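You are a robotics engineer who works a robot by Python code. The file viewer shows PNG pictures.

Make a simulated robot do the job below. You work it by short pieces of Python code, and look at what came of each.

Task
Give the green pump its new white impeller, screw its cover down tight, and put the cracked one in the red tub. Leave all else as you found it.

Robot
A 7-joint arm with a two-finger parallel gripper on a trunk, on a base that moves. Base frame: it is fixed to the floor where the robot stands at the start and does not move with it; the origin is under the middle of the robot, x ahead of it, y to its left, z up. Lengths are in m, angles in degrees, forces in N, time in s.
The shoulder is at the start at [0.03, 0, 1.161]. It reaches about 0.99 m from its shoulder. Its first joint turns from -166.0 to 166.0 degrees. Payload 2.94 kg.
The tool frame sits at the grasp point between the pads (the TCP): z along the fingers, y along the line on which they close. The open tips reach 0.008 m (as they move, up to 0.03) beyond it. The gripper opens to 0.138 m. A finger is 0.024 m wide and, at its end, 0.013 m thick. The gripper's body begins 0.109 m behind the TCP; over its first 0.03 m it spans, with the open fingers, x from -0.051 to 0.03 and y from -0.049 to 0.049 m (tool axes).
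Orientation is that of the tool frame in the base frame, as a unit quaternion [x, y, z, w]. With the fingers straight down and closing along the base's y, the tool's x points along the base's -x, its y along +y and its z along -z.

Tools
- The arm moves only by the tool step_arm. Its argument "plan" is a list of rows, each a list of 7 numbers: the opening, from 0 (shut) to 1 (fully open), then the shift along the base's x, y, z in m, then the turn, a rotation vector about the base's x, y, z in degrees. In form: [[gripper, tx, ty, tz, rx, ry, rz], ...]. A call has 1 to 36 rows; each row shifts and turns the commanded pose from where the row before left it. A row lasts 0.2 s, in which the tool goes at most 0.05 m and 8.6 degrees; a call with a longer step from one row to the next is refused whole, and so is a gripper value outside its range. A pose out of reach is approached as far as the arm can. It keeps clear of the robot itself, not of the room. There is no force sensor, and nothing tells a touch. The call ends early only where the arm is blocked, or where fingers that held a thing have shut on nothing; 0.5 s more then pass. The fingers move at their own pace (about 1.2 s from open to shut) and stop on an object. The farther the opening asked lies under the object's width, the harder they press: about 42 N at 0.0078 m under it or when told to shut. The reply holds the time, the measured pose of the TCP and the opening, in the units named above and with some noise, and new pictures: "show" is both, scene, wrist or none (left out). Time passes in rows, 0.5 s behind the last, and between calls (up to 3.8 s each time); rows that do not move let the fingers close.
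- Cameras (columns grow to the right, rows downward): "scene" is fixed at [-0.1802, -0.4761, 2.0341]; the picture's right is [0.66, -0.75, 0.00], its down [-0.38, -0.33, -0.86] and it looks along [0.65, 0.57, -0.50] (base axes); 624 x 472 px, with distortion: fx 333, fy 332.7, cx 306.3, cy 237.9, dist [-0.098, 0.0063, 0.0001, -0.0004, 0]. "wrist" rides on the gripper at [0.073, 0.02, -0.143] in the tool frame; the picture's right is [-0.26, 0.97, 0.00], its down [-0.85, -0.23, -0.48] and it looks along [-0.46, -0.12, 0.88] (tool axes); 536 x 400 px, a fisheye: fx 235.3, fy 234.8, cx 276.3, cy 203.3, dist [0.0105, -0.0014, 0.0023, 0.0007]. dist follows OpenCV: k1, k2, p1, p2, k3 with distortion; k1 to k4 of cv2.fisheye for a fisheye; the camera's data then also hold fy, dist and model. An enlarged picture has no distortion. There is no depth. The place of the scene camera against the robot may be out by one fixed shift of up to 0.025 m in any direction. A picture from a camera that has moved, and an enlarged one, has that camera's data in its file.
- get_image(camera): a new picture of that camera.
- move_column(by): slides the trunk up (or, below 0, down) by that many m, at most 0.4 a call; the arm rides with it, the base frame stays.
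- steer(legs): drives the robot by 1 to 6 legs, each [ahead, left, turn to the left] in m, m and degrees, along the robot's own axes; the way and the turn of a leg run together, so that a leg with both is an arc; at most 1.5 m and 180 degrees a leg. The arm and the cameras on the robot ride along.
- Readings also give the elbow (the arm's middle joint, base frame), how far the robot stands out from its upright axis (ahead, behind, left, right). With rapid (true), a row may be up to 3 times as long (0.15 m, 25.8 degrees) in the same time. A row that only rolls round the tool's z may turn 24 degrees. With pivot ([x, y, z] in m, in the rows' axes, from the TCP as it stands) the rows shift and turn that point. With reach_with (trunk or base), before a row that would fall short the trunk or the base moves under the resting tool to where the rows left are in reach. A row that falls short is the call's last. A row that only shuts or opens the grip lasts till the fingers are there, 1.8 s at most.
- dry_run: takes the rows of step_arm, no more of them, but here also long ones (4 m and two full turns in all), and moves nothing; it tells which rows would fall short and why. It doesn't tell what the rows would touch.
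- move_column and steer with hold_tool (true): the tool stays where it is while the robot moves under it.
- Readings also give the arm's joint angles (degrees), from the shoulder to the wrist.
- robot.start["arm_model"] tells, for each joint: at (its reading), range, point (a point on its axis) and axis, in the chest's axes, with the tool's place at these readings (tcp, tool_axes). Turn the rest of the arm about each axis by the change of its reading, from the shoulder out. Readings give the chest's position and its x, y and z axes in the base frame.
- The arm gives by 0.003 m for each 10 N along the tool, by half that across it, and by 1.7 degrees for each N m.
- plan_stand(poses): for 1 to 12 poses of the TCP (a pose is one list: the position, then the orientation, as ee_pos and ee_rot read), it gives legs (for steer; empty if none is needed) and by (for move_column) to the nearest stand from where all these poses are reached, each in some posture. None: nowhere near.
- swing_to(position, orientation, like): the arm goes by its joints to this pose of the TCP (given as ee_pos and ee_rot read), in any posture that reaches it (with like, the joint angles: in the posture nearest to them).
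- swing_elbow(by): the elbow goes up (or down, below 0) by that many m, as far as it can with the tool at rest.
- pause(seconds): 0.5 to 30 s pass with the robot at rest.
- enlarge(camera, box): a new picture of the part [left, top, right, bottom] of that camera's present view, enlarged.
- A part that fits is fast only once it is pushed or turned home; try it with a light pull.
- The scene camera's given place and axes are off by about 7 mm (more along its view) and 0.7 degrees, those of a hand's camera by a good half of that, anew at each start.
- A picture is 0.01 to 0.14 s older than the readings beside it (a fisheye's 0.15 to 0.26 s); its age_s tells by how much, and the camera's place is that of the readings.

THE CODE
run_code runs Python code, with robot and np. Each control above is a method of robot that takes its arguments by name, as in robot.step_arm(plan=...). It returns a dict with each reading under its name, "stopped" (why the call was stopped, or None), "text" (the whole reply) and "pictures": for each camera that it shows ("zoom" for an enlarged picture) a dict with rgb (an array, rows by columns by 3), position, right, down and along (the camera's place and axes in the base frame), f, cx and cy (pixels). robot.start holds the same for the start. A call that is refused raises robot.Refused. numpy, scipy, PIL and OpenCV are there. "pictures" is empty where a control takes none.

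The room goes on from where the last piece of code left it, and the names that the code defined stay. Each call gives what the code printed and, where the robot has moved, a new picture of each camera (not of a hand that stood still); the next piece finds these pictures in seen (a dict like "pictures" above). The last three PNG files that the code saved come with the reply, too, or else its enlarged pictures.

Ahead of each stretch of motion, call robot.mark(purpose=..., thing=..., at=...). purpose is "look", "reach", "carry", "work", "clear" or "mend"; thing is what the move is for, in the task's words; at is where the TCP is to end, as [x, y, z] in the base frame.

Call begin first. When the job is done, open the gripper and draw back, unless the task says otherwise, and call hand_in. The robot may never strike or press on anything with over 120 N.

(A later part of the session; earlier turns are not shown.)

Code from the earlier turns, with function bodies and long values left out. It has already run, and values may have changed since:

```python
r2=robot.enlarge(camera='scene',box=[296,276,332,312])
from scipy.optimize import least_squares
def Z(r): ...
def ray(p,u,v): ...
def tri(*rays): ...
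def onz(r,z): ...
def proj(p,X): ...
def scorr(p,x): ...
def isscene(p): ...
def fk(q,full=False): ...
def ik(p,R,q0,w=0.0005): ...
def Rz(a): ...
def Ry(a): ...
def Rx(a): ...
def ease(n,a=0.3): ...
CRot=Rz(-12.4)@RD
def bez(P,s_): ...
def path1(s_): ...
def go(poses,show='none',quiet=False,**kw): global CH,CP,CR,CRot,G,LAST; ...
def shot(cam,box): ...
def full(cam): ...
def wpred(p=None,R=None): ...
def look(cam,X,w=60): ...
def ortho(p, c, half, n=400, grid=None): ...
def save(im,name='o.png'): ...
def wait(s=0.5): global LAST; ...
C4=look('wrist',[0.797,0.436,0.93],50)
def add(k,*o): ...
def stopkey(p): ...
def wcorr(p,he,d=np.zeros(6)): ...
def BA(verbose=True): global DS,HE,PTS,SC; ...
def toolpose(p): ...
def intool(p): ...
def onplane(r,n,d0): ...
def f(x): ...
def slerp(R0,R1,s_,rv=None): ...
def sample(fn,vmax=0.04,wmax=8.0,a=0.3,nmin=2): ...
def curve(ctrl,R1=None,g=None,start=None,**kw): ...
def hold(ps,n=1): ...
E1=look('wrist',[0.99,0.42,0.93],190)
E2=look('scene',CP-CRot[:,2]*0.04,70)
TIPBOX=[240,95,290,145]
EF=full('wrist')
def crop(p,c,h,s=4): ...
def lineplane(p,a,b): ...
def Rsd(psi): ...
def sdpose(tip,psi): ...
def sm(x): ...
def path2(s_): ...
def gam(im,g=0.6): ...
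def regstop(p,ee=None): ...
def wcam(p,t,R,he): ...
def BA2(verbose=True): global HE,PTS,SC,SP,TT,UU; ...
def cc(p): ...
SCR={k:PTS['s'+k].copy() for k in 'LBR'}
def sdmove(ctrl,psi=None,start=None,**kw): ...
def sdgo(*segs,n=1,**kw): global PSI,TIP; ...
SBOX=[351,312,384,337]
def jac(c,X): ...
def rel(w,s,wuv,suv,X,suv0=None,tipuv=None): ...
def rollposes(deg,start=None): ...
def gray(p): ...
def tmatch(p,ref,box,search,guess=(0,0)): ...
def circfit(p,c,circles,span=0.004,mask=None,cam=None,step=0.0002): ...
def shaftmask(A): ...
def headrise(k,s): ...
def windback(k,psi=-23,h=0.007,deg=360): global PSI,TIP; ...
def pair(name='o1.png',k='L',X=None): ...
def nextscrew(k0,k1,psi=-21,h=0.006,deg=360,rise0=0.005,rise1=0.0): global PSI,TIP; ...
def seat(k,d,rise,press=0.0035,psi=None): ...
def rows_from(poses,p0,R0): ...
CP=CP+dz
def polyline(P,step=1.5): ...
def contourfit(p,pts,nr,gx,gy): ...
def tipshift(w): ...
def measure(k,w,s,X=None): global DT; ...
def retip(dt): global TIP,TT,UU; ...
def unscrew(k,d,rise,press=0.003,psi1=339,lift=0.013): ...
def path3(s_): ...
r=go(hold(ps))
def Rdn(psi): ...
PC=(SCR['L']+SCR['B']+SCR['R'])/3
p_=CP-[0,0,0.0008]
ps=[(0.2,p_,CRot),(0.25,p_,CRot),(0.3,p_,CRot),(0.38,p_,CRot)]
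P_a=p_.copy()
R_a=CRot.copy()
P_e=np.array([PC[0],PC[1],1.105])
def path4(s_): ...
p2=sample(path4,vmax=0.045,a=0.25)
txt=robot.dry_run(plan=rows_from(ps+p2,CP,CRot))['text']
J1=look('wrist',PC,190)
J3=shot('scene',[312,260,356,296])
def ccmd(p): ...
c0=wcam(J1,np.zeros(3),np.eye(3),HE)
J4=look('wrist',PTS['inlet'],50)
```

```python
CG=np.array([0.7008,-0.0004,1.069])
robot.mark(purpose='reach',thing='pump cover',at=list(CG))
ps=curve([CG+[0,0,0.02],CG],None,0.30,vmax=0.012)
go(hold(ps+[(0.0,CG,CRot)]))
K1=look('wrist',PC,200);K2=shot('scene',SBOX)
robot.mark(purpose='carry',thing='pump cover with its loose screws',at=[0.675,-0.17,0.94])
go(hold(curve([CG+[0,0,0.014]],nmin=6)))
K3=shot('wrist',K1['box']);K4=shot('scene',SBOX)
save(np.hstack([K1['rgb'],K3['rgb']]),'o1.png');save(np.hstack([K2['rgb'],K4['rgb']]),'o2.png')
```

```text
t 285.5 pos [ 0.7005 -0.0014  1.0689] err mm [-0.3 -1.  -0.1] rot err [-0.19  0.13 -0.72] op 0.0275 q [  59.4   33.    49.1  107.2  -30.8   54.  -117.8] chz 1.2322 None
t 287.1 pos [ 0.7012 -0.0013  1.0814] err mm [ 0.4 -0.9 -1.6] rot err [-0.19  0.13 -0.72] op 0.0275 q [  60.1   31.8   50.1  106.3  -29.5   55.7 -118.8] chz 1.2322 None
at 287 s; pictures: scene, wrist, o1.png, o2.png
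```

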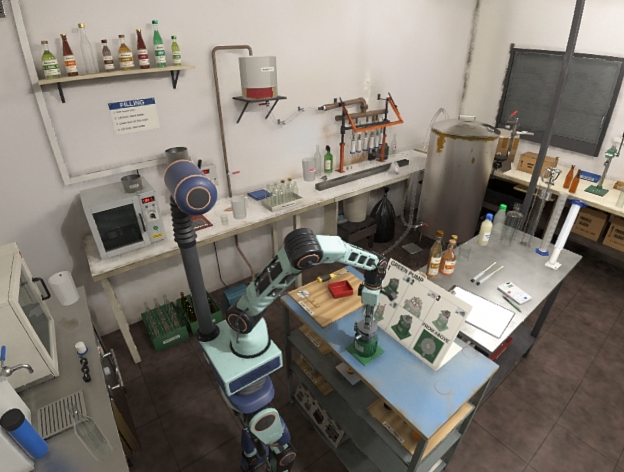

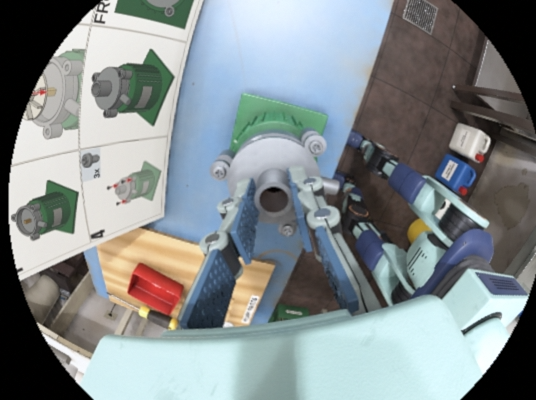

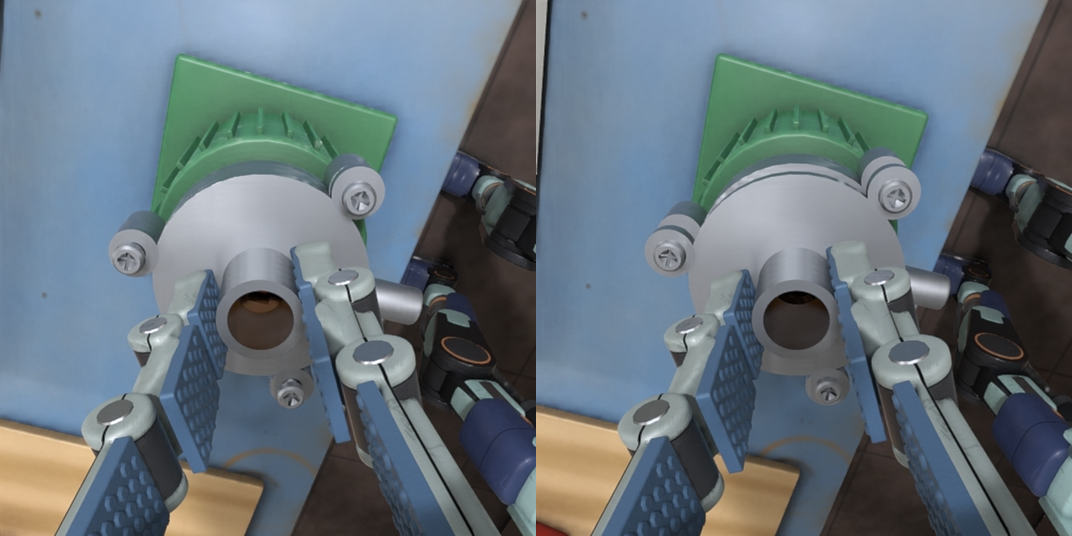

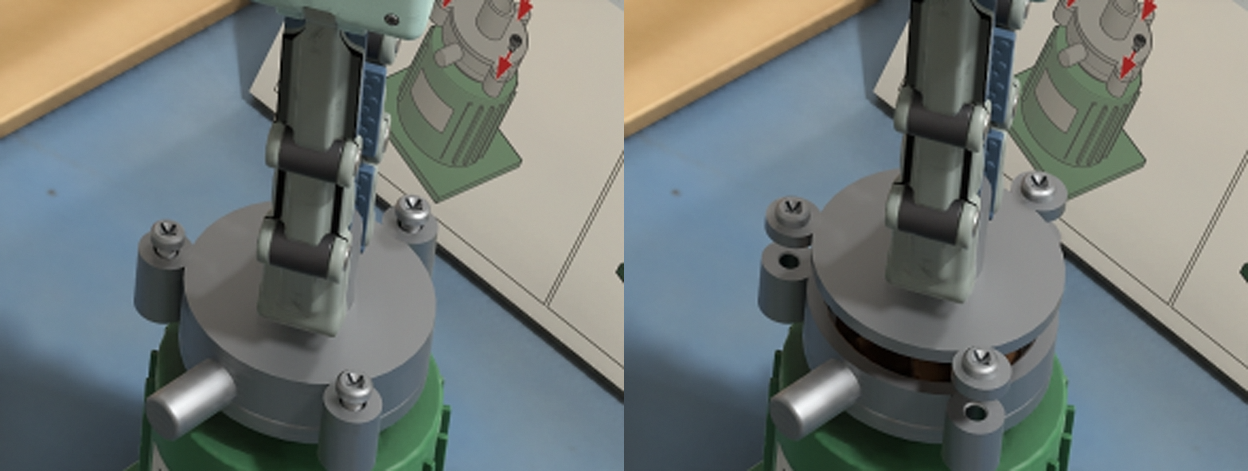

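```python
CD=np.array([0.675,-0.16,0.941])
robot.mark(purpose='carry',thing='pump cover with its loose screws',at=list(CD))
ps=curve([CP+[0,0,0.06],[0.69,-0.08,1.16],[0.675,-0.175,1.16],[0.675,-0.16,1.03],CD+[0,0,0.011]],vmax=0.025)
for g,p,R in ps: print(p,end=' ')
print(robot.dry_run(plan=rows_from(ps,CP,CRot))['text'])
go(hold(ps))
L1=shot('wrist',K1['box']);L2=look('scene',[0.675,-0.16,0.92],33);L3=shot('scene',SBOX)
```

```text
[ 0.7008 -0.0004  1.0842] [ 0.7008 -0.0006  1.0878] [ 0.7007 -0.0015  1.0936] [ 0.7003 -0.0037  1.101 ] [ 0.6997 -0.0082  1.1096] [ 0.6987 -0.0158  1.1187] [ 0.697  -0.0273  1.1273] [ 0.6948 -0.0424  1.134 ] [ 0.6923 -0.0591  1.1377] [ 0.6897 -0.0765  1.1381] [ 0.6871 -0.0936  1.135 ] [ 0.6845 -0.1098  1.1281] [ 0.6822 -0.1242  1.1175] [ 0.6801 -0.1365  1.103 ] [ 0.6783 -0.1463  1.0849] [ 0.6769 -0.1533  1.0635] [ 0.676  -0.1578  1.0395] [ 0.6754 -0.1598  1.0162] [ 0.6751 -0.1604  0.996 ] [ 0.675  -0.1603  0.9796] [ 0.675  -0.1601  0.9671] [ 0.675  -0.16    0.9586] [ 0.675  -0.16    0.9536] [ 0.675 -0.16   0.952] every row is in reach
t 292.3 pos [ 0.6749 -0.16    0.9505] err mm [-0.1  0.  -1.5] rot err [-0.19  0.13 -0.72] op 0.0275 q [  62.2   53.8   38.3   89.4  -40.2   51.1 -131. ] chz 1.2314 None
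at 292 s; pictures: scene, wrist, 260_zoom.png, 261_zoom.png, 262_zoom.png
```

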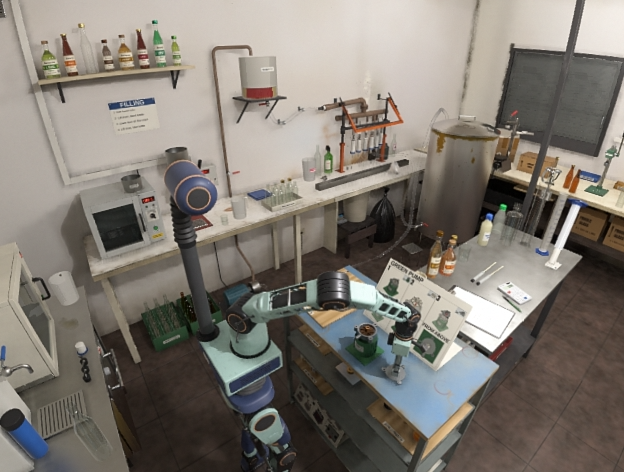

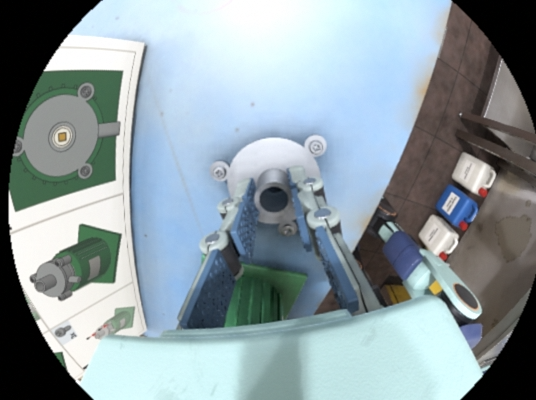

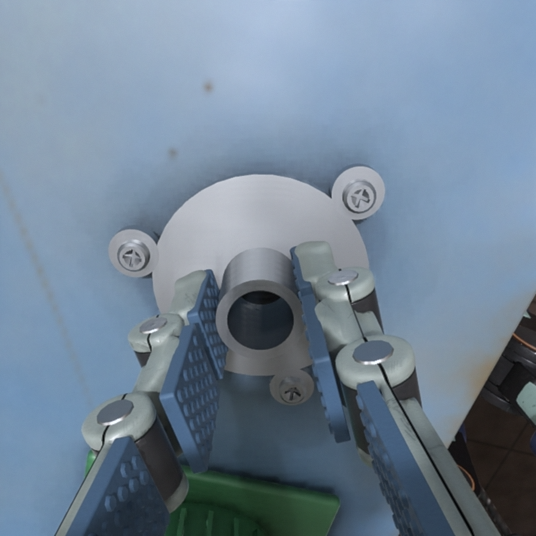

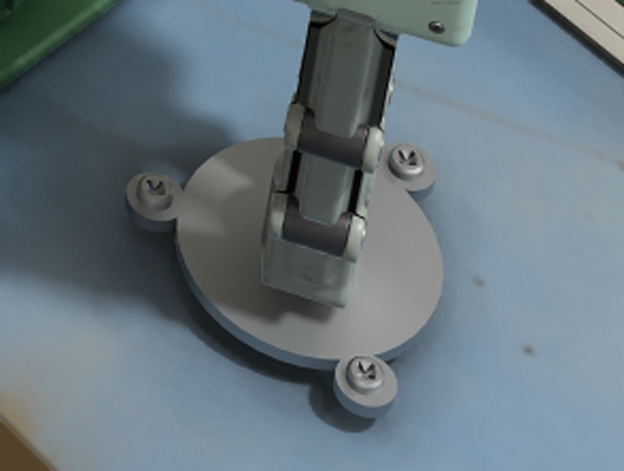

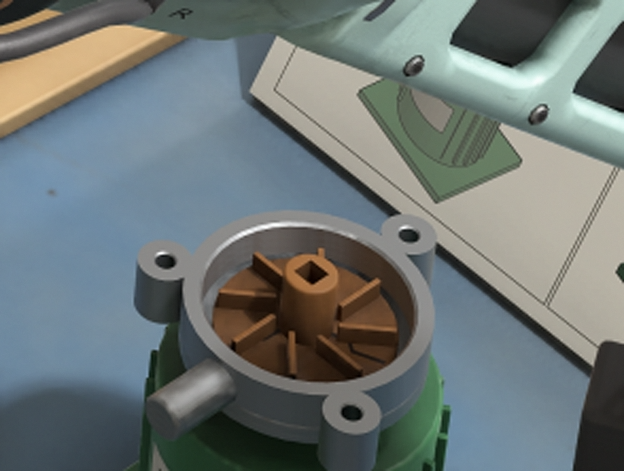

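```python
go(hold(curve([CD+[0,0,0.0012]],nmin=8)))
L4=shot('wrist',K1['box']);L5=shot('scene',L2['box'])
print(tmatch(L5,L2,(340,300,440,350),40))
save(np.hstack([L1['rgb'],L4['rgb']]),'o1.png');save(np.hstack([L2['rgb'],L5['rgb']]),'o2.png')
print(tmatch(L5,L2,(270,200,370,310),40),jac(cc(L5),CD))
```

```text
t 294.2 pos [ 0.676  -0.1618  0.9439] err mm [ 1.  -1.8  1.7] rot err [-0.19  0.13 -0.72] op 0.0275 q [  61.9   54.6   37.8   89.3  -40.6   50.5 -130.9] chz 1.2314 None
(array([-2.2228, 16.7668]), 0.9757204651832581)
(array([-1.8959, 17.4852]), 0.9910191297531128) [[ 1638.9331 -3037.64     426.9134]
 [-2147.9435 -1880.2058 -2212.6019]]
at 294 s; pictures: scene, wrist, o1.png, o2.png
```

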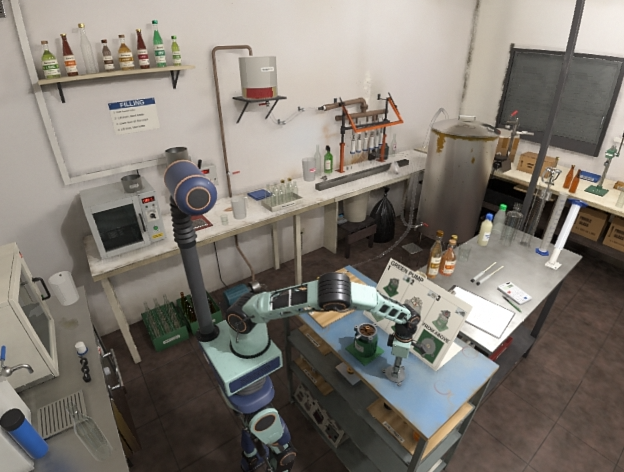

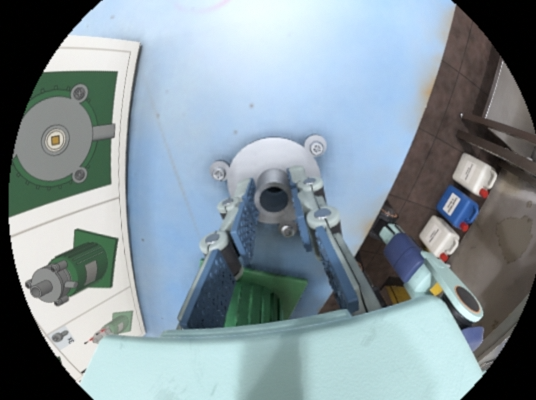

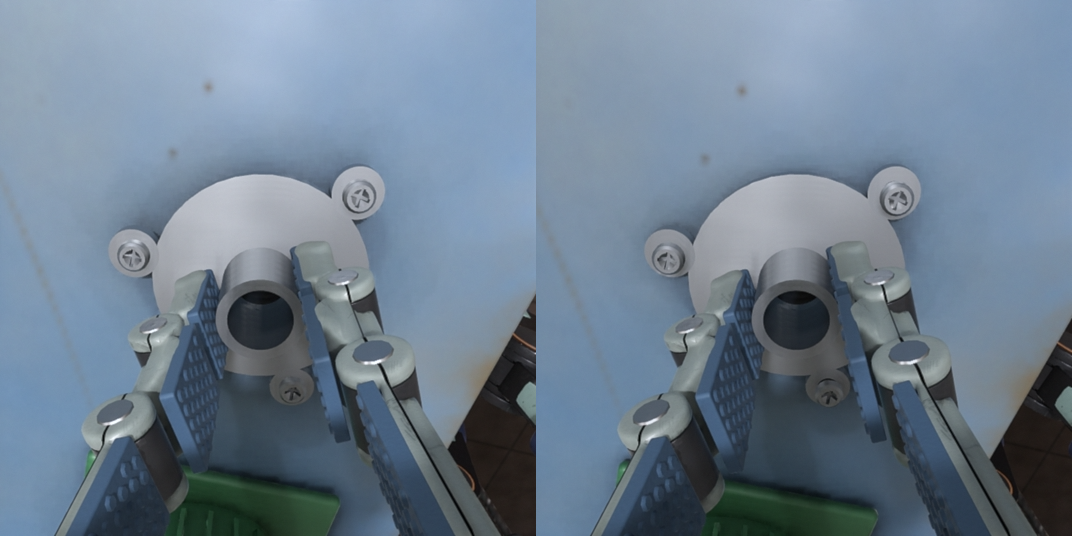

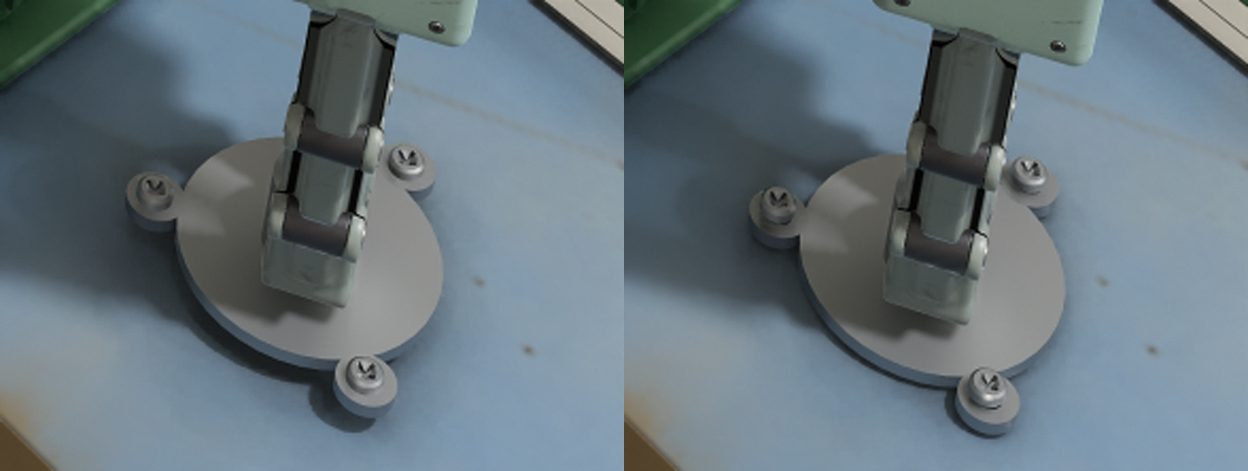

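```python
def onaxis(p,uv,c):
    f=lambda z:proj(p,np.array([c[0],c[1],z[0]]))-uv
    s=least_squares(f,[1.0]);return s.x[0],s.fun.round(1)
print(onaxis(cc(L3),np.array([311,273]),PC))
for k,uv in zip('LBR',[(165,260),(408,235),(351,412)]): print(onaxis(cc(L3),np.array(uv),SCR[k]))
NI=PTS['imp top']
save(np.hstack([ortho(cc(L3),[PC[0],PC[1],1.0385],0.04,450,0.005),ortho(cc(C4),NI,0.04,450,0.005),ortho(cc(Z(r2)),NI,0.04,450,0.005)]),'o1.png')
save(np.hstack([crop(L3,(311,300),100,3),crop(Z(r2),(172,225),100,3)]),'o2.png')
```

```text
(np.float64(1.0391013213299753), array([-1. , -0.1]))
(np.float64(1.027044669156786), array([-0.2, -0. ]))
(np.float64(1.0270045143985649), array([-1. , -0.1]))
(np.float64(1.0273073494791514), array([-0.9, -0.1]))
at 294 s; pictures: o1.png, o2.png
```

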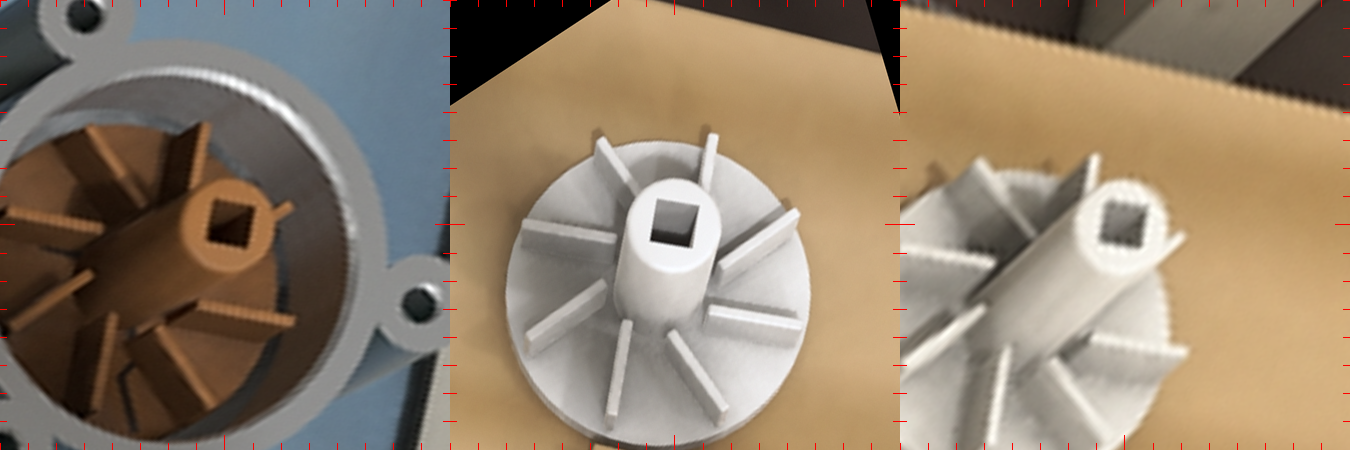

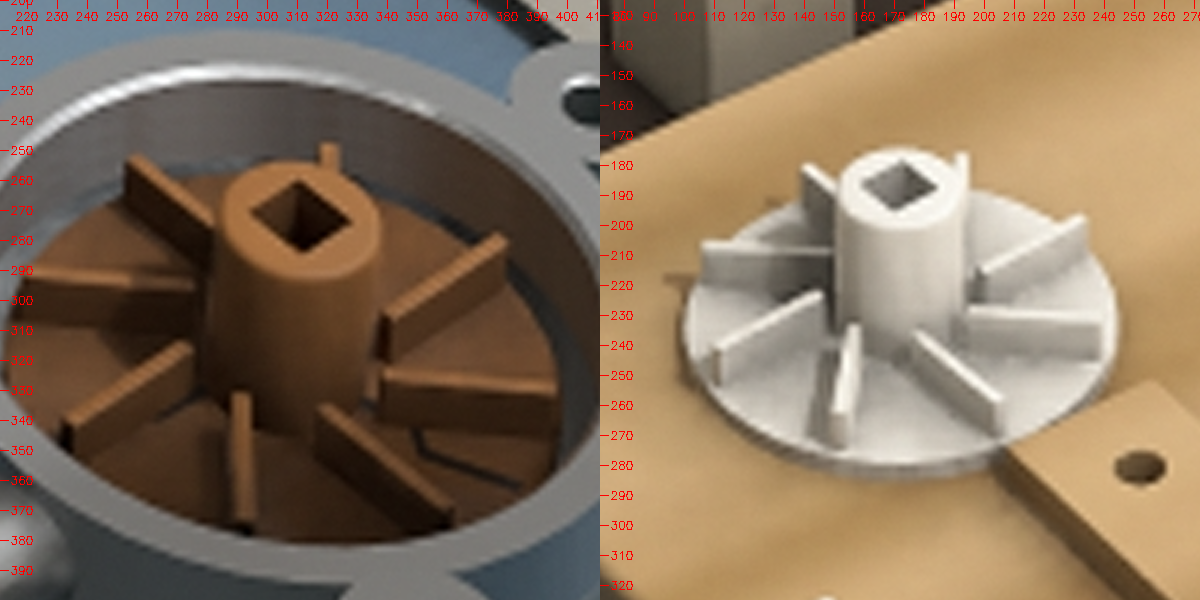

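```python
COVER_DOWN=(CP.copy(),CRot.copy())
robot.mark(purpose='clear',thing='pump cover',at=list(CP+[0,0,0.05]))
p_=CP+[0,0,0.0008]
ps=[(0.2,p_,CRot),(0.26,p_,CRot),(0.31,p_,CRot)]
P_a=p_.copy();R_a=CRot.copy();P_e=np.array([0.7008,-0.0004,1.08])
def path5(s_):
    p=bez([P_a,P_a+[0,0,0.12],P_a+[0.0,0.0,0.22],P_e+[0.0,-0.02,0.07],P_e],s_)
    return 0.31-0.09*sm((s_-0.3)/0.6),p,slerp(R_a,Rdn(260.7),sm((s_-0.12)/0.8))
p2=sample(path5,vmax=0.04,a=0.3);print(len(p2))
txt=robot.dry_run(plan=rows_from(ps+p2,CP,CRot))['text'];print(txt)
assert 'every row' in txt
go(ps,quiet=True)
robot.mark(purpose='reach',thing='cracked impeller',at=[PC[0],PC[1],1.0545])
go(hold(p2))
M1=look('wrist',PC,150);M2=shot('scene',SBOX);M3=shot('scene',L2['box'])
c,q=circfit(M1,np.r_[PC[:2],1.039],[(0.0085,0)],0.004,cam=ccmd(M1),step=0.0004);print(c,q,CRot.T@(c-CP))
c,q=circfit(M1,np.r_[PC[:2],1.027],[(0.039,0)],0.004,cam=ccmd(M1),step=0.0004);print(c,q,CRot.T@(c-CP))
```

```text
14
every row is in reach
t 298.5 pos [0.702  0.0007 1.0786] err mm [ 1.2  1.1 -1.4] rot err [ 0.17  0.15 -0.84] op 0.0308 q [ 55.9  30.   44.1 106.4 -25.3  54.  -92.6] chz 1.2316 None
[ 0.6997 -0.0003  1.039 ] 7.313467502593994 [0.0001 0.0011 0.041 ]
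[ 0.6997 -0.0003  1.027 ] 6.477275371551514 [0.0001 0.0011 0.053 ]
at 299 s; pictures: scene, wrist, 271_zoom.png, 272_zoom.png, 273_zoom.png
```

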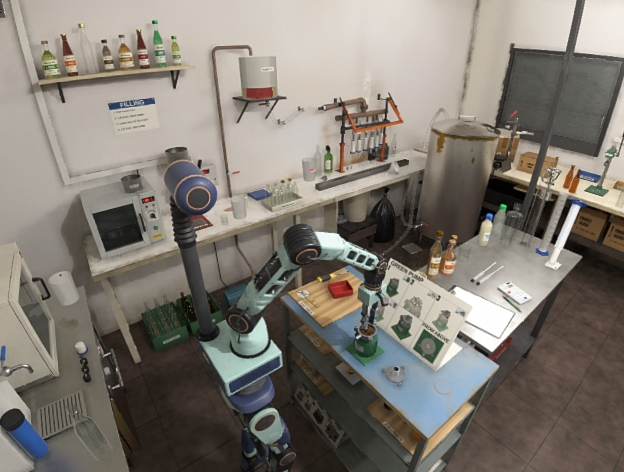

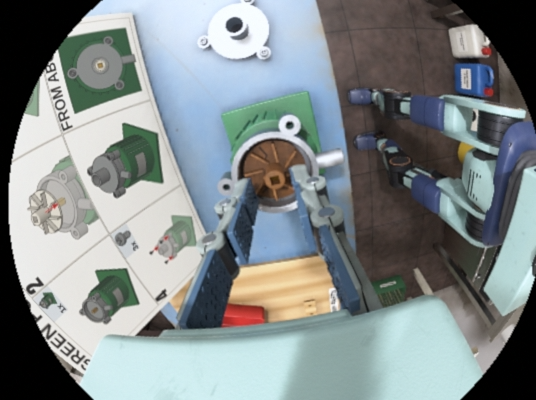

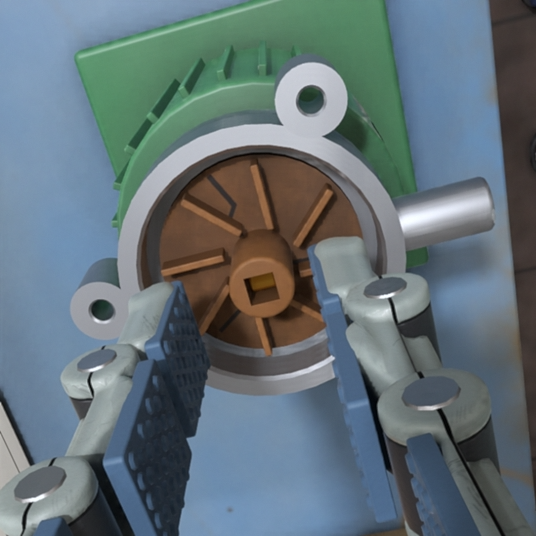

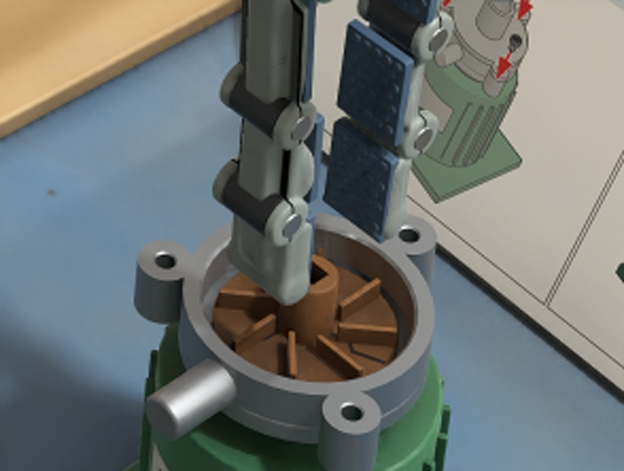

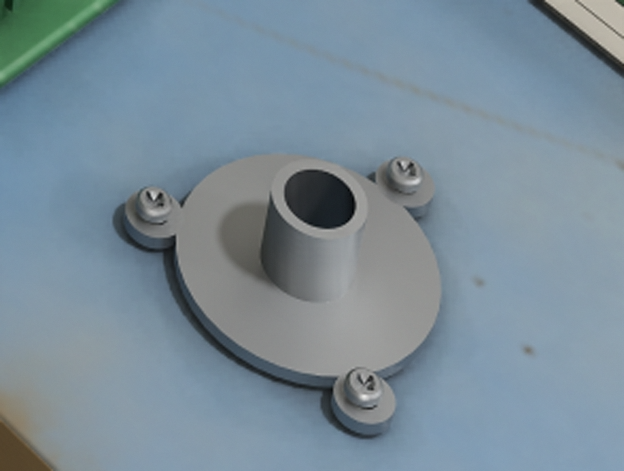

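```python
M4=look('wrist',np.r_[PC[:2],1.039],50)
IG=np.array([0.6998,-0.0003,1.0555])
robot.mark(purpose='reach',thing='cracked impeller',at=list(IG))
ps=curve([IG+[0,0,0.015],IG],None,0.2,vmax=0.009)
go(hold(ps+[(0.0,IG,CRot)]))
IBOX=[195,100,355,260]
N1=shot('wrist',IBOX);N2=shot('scene',SBOX)
robot.mark(purpose='work',thing='cracked impeller: pull it off the shaft',at=list(IG+[0,0,0.035]))
go(hold(curve([IG+[0,0,0.012]],nmin=6)))
N3=shot('wrist',IBOX);N4=shot('scene',SBOX)
save(np.hstack([N1['rgb'],N3['rgb']]),'o1.png');save(np.hstack([N2['rgb'],N4['rgb']]),'o2.png')
```

```text
t 300.7 pos [ 0.6991 -0.0007  1.054 ] err mm [-0.7 -0.4 -1.5] rot err [ 0.34  0.14 -0.84] op 0.0167 q [ 54.7  32.   42.3 107.7 -27.2  50.9 -91.3] chz 1.2316 None
t 302.2 pos [ 0.7011 -0.0012  1.0664] err mm [ 1.3 -0.9 -1.1] rot err [ 0.34  0.14 -0.84] op 0.0167 q [ 55.2  31.1  43.1 106.7 -26.   52.9 -92.3] chz 1.2316 None
at 302 s; pictures: scene, wrist, o1.png, o2.png
```

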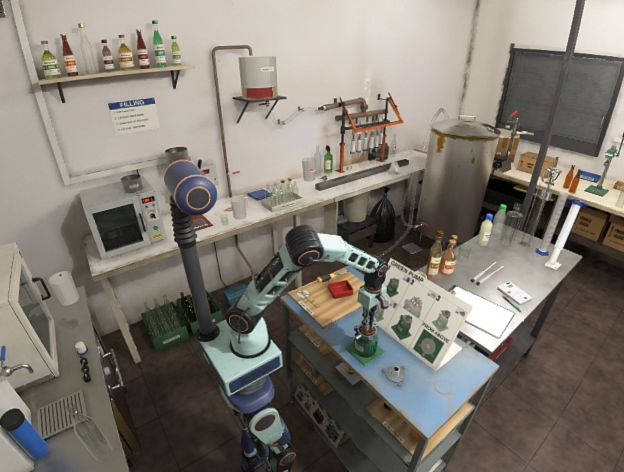

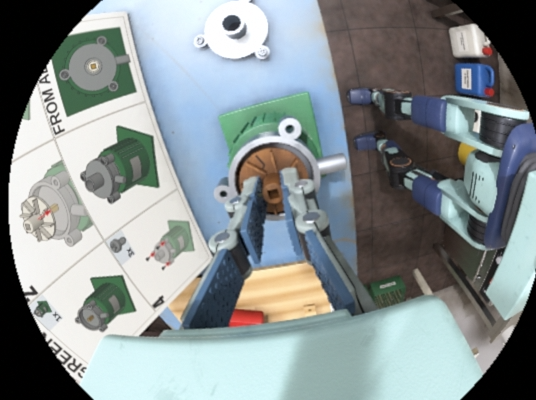

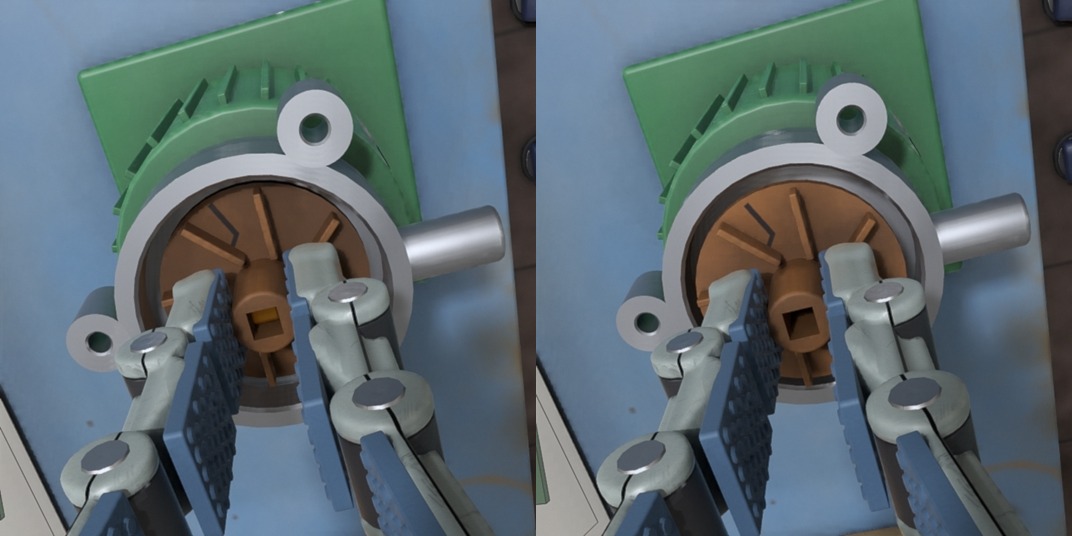

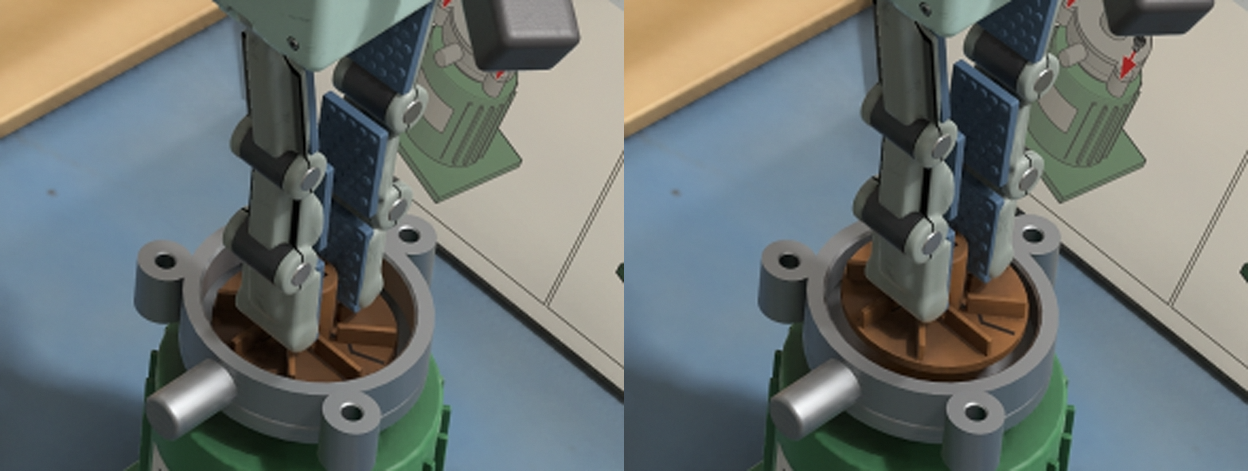

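```python
tc=np.array([onz(ray(cc(J3),*uv),0.945) for uv in [(234,310),(471,259),(564,382),(314,444)]]);print(tc,tc.mean(0))
tc2=np.array([onz(ray(cc(EF),*uv),0.945) for uv in [(359,99),(441,98),(495,183),(378,193)]]);print(tc2,tc2.mean(0))
TUB=(tc.mean(0)+tc2.mean(0))/2
print(onaxis(cc(Z(r2)),np.array([171,233]),NI),onaxis(cc(Z(r2)),np.array([172,186]),NI))
P_a=CP.copy();R_a=CRot.copy()
zb=1.0545-(1.039-0.0265)   # TCP above the impeller's underside
P_e=np.array([TUB[0],TUB[1],0.9105+0.003+zb+0.0015]);print(P_e)
up=curve([P_a+[0,0,0.03]],nmin=4)[:3]
def path6(s_):
    p=bez([P_a,P_a+[0,0,0.05],P_a+[0,0,0.07],P_a+[0.0,0.03,0.08],[0.80,0.28,1.12],P_e+[0,0,0.12],P_e+[0,0,0.06],P_e],s_)
    return 0,p,R_a
ps=sample(path6,vmax=0.042,a=0.3);print(len(ps))
for g,p,R in ps: print(p,end=' ')
print(robot.dry_run(plan=rows_from(ps,CP,CRot))['text'])
```

```text
[[0.912  0.369  0.945 ]
 [1.0022 0.3161 0.945 ]
 [0.9617 0.2418 0.945 ]
 [0.867  0.2935 0.945 ]] [0.9357 0.3051 0.945 ]
[[1.0056 0.3144 0.945 ]
 [0.9633 0.2429 0.945 ]
 [0.8715 0.2945 0.945 ]
 [0.9133 0.3725 0.945 ]] [0.9384 0.3061 0.945 ]
(np.float64(0.9128824739849785), array([ 2.1, -0. ])) (np.float64(0.9369923615281041), array([ 0., -0.]))
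[0.9371 0.3056 0.957 ]
28
[ 0.6998 -0.0003  1.0686] [ 0.6998 -0.0003  1.0717] [ 0.6998 -0.0003  1.0766] [ 0.6998 -0.0002  1.0831] [0.6999 0.0003 1.0907] [0.7002 0.0016 1.0989] [0.7011 0.0048 1.1073] [0.7034 0.0115 1.115 ] [0.708  0.0235 1.1213] [0.7156 0.0409 1.1252] [0.7267 0.0637 1.1266] [0.7414 0.0909 1.1255] [0.7596 0.1215 1.1219] [0.781  0.1538 1.1159] [0.8046 0.1861 1.1075] [0.8295 0.2165 1.0968] [0.8544 0.2434 1.084 ] [0.8779 0.2657 1.0693] [0.8985 0.2828 1.0528] [0.9151 0.2944 1.035 ] [0.926  0.3008 1.0178] [0.9322 0.3038 1.0022] [0.9353 0.305  0.9886] [0.9366 0.3055 0.9773] [0.937  0.3056 0.9685] [0.9371 0.3056 0.9621] [0.9371 0.3056 0.9583] [0.9371 0.3056 0.957 ] every row is in reach
at 302 s; pictures: scene, wrist
```

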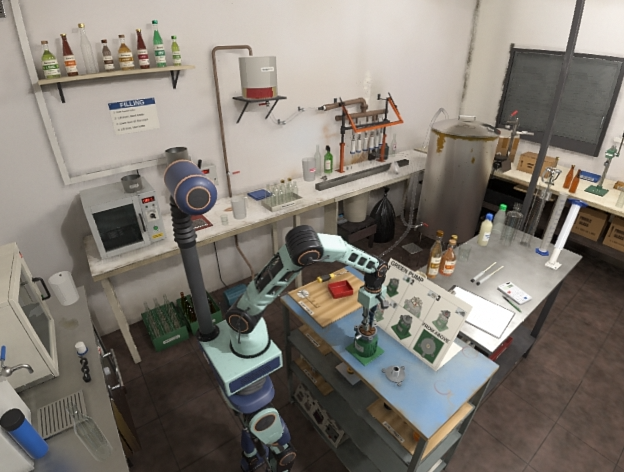

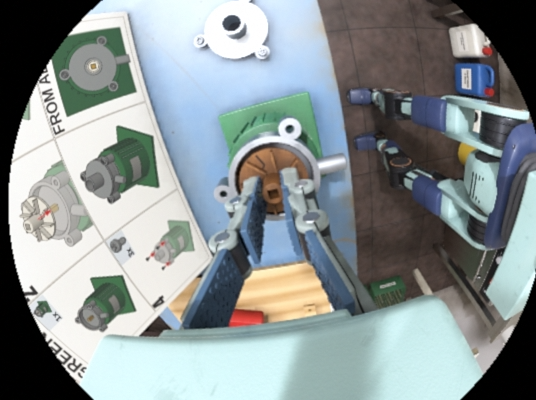

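```python
robot.mark(purpose='carry',thing='cracked impeller to the red tub',at=list(P_e))
go(hold(ps))
O1=shot('wrist',[165,70,385,290]);O2=look('scene',TUB,45);O3=shot('scene',SBOX)
```

```text
t 308.1 pos [0.938  0.3053 0.9568] err mm [ 0.9 -0.3 -0.2] rot err [ 0.16 -0.01 -0.93] op 0.0167 q [  2.8  62.   36.7  68.6 -37.   60.8 -55.6] chz 1.2313 None
at 308 s; pictures: scene, wrist, 286_zoom.png, 287_zoom.png, 288_zoom.png
```

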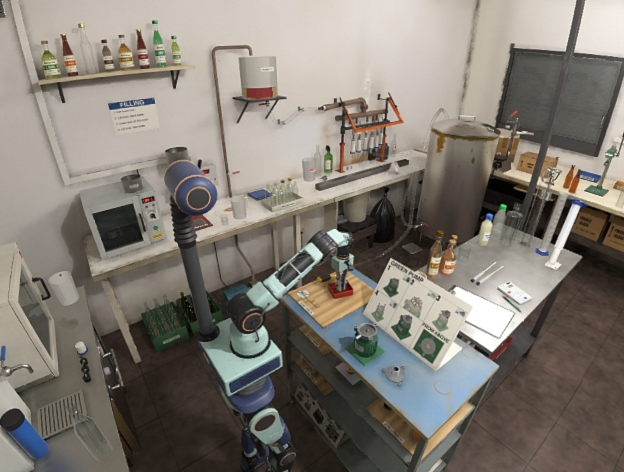

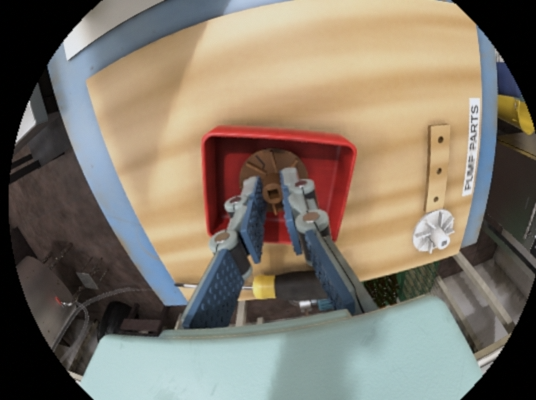

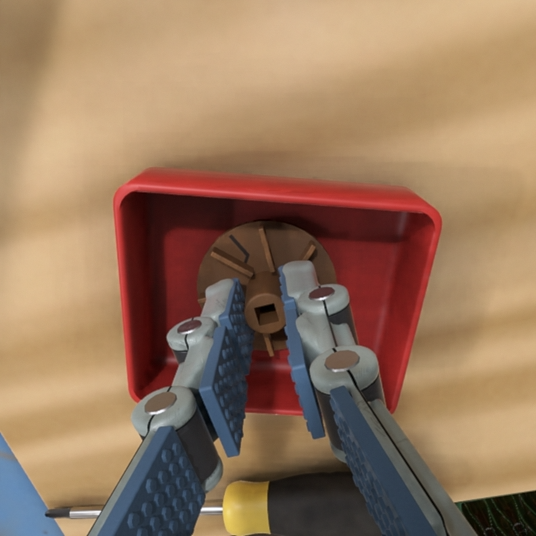

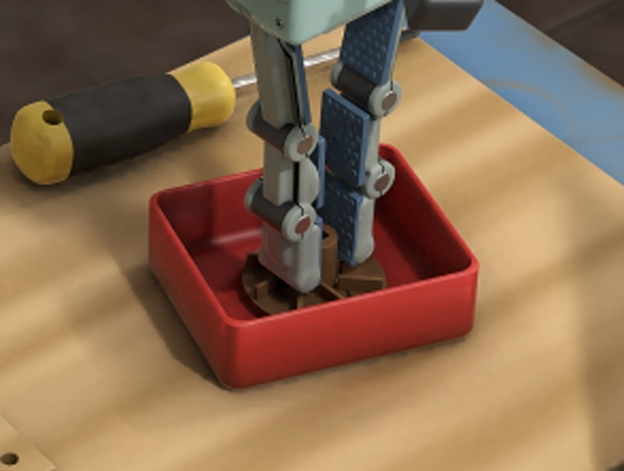

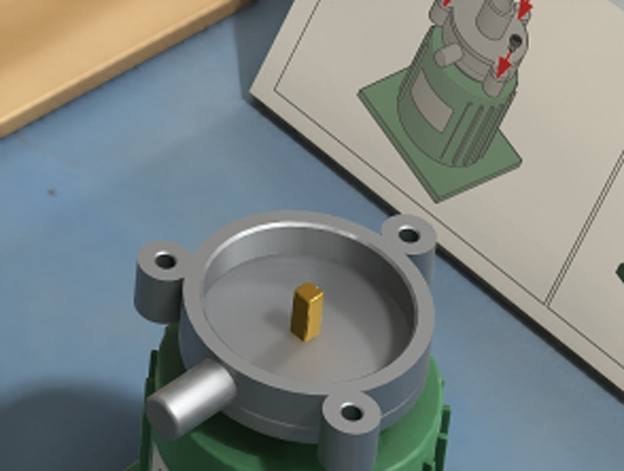

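```python
robot.mark(purpose='clear',thing='cracked impeller',at=list(CP+[0,0,0.05]))
p_=CP-[0,0,0.0015]
ps=[(0.1,p_,CRot),(0.17,p_,CRot),(0.22,p_,CRot)]
P_a=p_.copy();R_a=CRot.copy();P_e=np.array([NI[0]-0.0005,NI[1],0.978])
def path7(s_):
    p=bez([P_a,P_a+[0,0,0.06],P_a+[-0.02,0.02,0.08],P_e+[0.0,0,0.04],P_e],s_)
    return 0.22,p,slerp(R_a,Rdn(264.7),sm(s_))
p2=sample(path7,vmax=0.04,a=0.3);print(len(p2),[x[1] for x in p2])
txt=robot.dry_run(plan=rows_from(ps+p2,CP,CRot))['text'];print(txt)
assert 'every row' in txt
go(ps,quiet=True)
robot.mark(purpose='reach',thing='new white impeller',at=[NI[0],NI[1],0.953])
go(hold(p2))
Q1=shot('wrist',M1['box']);Q4=shot('wrist',M4['box']);Q2=look('scene',[0.87,0.37,0.93],60)
c,q=circfit(Q1,NI,[(0.0085,0)],0.005,cam=ccmd(Q1),step=0.0004);print(c,q,CRot.T@(c-CP))
save(np.hstack([M1['rgb'],Q1['rgb']]),'o1.png')
save(np.hstack([ortho(ccmd(M4),[0.6997,-0.0003,1.039],0.011,500,0.001),ortho(ccmd(Q4),c,0.011,500,0.001)]),'o2.png');save(Q2['rgb'],'o3.png')
```

```text
12 [array([0.937 , 0.3056, 0.9594]), array([0.9365, 0.3062, 0.9703]), array([0.9335, 0.3091, 0.9859]), array([0.9245, 0.3178, 1.0021]), array([0.9082, 0.3333, 1.0129]), array([0.8857, 0.3548, 1.0175]), array([0.8591, 0.3801, 1.0163]), array([0.8319, 0.4059, 1.0096]), array([0.81  , 0.4265, 0.9986]), array([0.7997, 0.4362, 0.988 ]), array([0.797 , 0.4388, 0.9806]), array([0.7968, 0.439 , 0.978 ])]
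every row is in reach
t 311.9 pos [0.7962 0.4375 0.9758] err mm [-0.6 -1.5 -2.2] rot err [ 0.08  0.08 -0.86] op 0.0303 q [ -4.9  46.8  38.8  98.5 -37.3  48.5 -35.6] chz 1.2322 None
[0.7979 0.4408 0.9367] 7.313645362854004 [-0.0019 -0.0009  0.0413]
at 312 s; pictures: scene, wrist, o1.png, o2.png, o3.png
```

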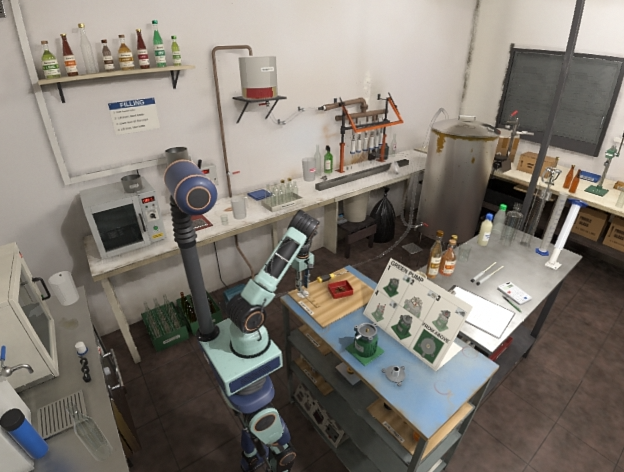

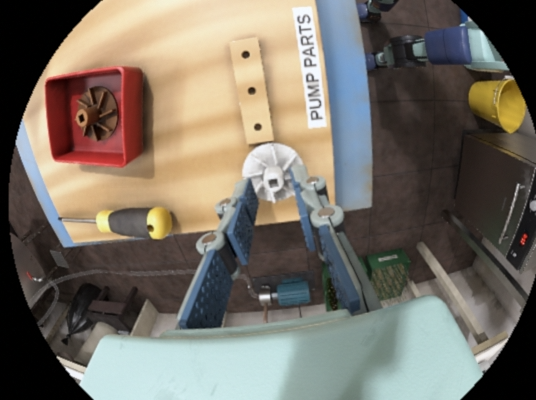

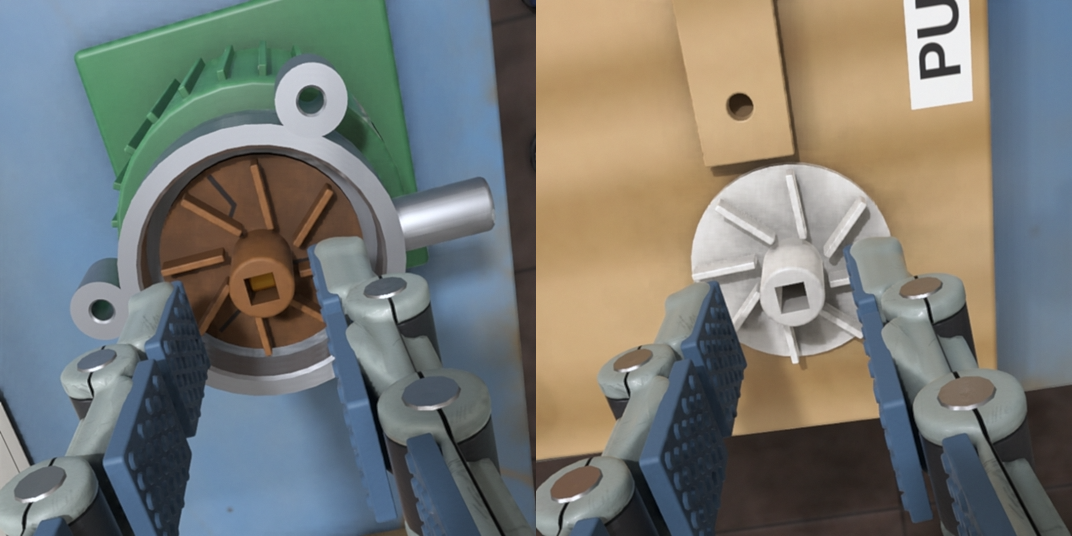

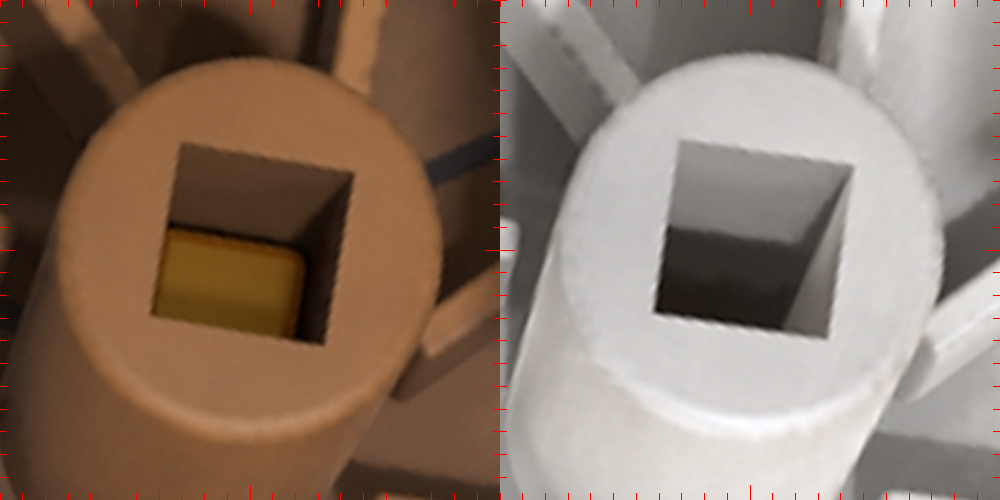

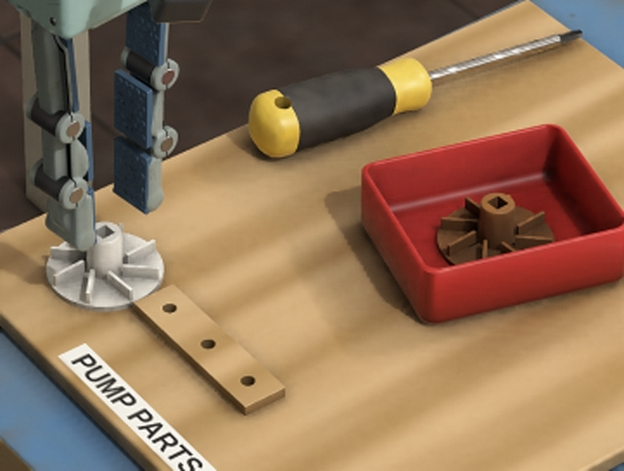

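```python
NG=np.array([0.7979,0.4408,0.9535])
robot.mark(purpose='reach',thing='new white impeller',at=list(NG))
ps=curve([NG+[0,0,0.018],NG],Rdn(262.0),0.2,vmax=0.009)
go(hold(ps+[(0.0,NG,Rdn(262.0))]))
Q5=shot('wrist',IBOX)
save(np.hstack([N1['rgb'],Q5['rgb']]),'o1.png')
print(onaxis(cc(O3),np.array([310,290]),PC),onaxis(cc(O3),np.array([306,333]),PC))
save(np.hstack([ortho(cc(O3),np.r_[PC[:2],1.031],0.012,400,0.002),ortho(cc(O3),np.r_[PC[:2],1.011],0.012,400,0.002)]),'o2.png')
```

```text
t 314.1 pos [0.7992 0.4405 0.9534] err mm [ 1.3 -0.3 -0.1] rot err [ 0.1   0.24 -0.44] op 0.0168 q [ -6.6  49.1  36.7  97.7 -38.2  46.6 -32.8] chz 1.2322 None
(np.float64(1.0318040340988324), array([-1.9, -0.2])) (np.float64(1.0130915406926373), array([-2.7, -0.3]))
at 314 s; pictures: scene, wrist, o1.png, o2.png
```

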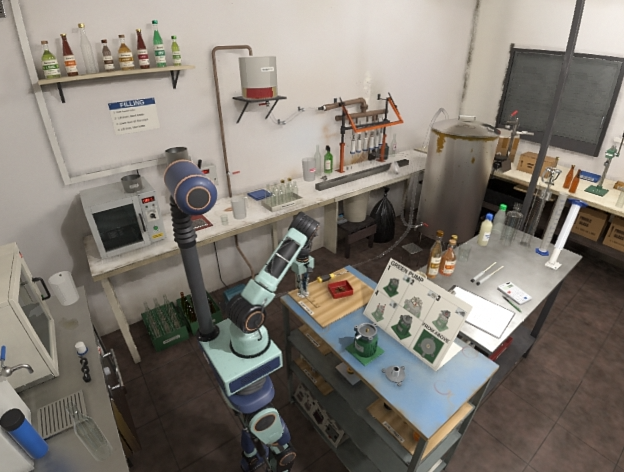

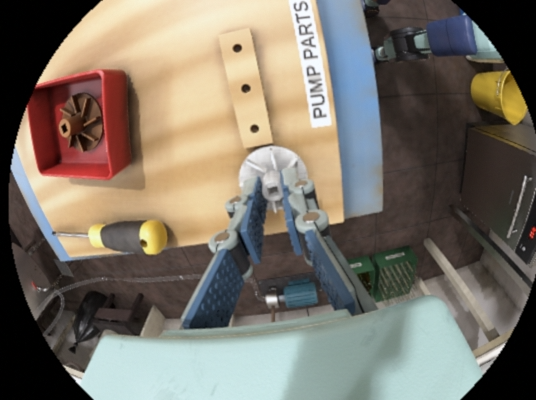

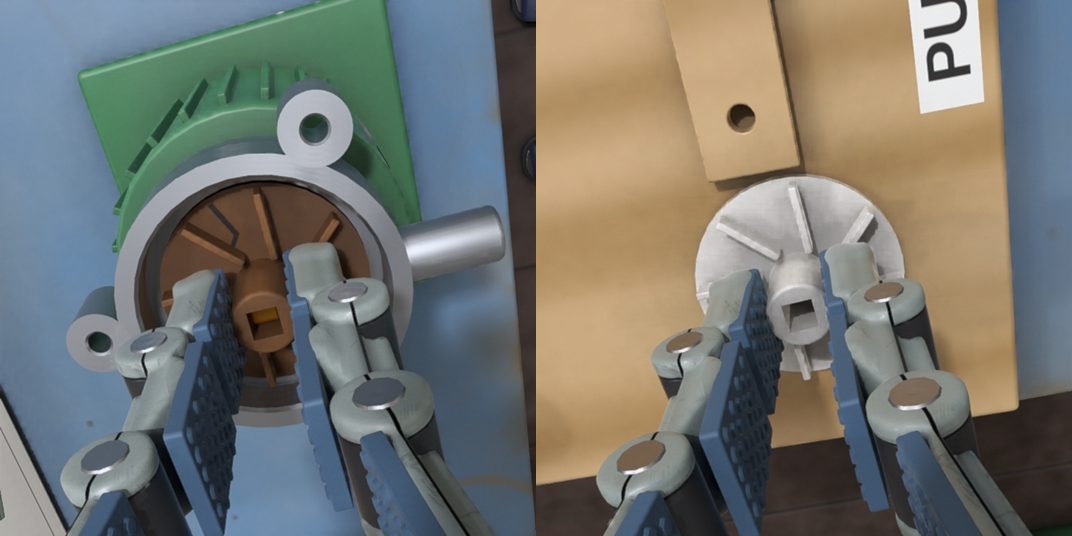

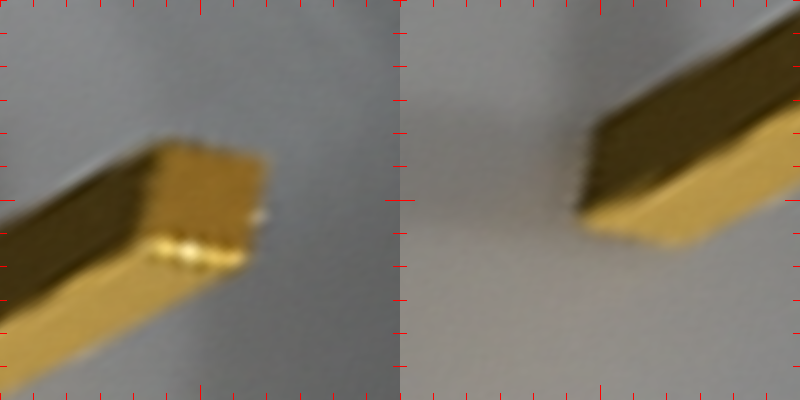

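```python
P_a=CP.copy();R_a=CRot.copy();P_e=np.array([0.7000,0.0008,1.080])
def path8(s_):
    p=bez([P_a,P_a+[0,0,0.10],[0.78,0.38,1.14],P_e+[0.01,0.06,0.06],P_e+[0,0,0.04],P_e],s_)
    return 0,p,slerp(R_a,Rdn(260.7),sm(s_))
ps=sample(path8,vmax=0.045,a=0.3);print(len(ps),[x[1] for x in ps[-9:]])
txt=robot.dry_run(plan=rows_from(ps,CP,CRot))['text'];print(txt)
assert 'every row' in txt
robot.mark(purpose='carry',thing='new white impeller onto the pump shaft',at=list(IG))
go(hold(ps))
R1=shot('wrist',IBOX);R2=shot('scene',SBOX);R3=shot('wrist',[245,160,305,220])
```

```text
25 [array([0.7105, 0.0535, 1.1158]), array([0.7058, 0.0306, 1.11  ]), array([0.7029, 0.016 , 1.1036]), array([0.7013, 0.0077, 1.0972]), array([0.7005, 0.0034, 1.0914]), array([0.7001, 0.0016, 1.0866]), array([0.7   , 0.0009, 1.083 ]), array([0.7   , 0.0008, 1.0808]), array([0.7   , 0.0008, 1.08  ])]
every row is in reach
t 319.4 pos [ 0.7004 -0.0014  1.0785] err mm [ 0.4 -2.2 -1.5] rot err [-0.07  0.09 -0.52] op 0.0168 q [ 55.2  29.2  43.2 106.7 -24.7  53.8 -93.3] chz 1.2311 None
at 319 s; pictures: scene, wrist, 302_zoom.png, 303_zoom.png, 304_zoom.png
```

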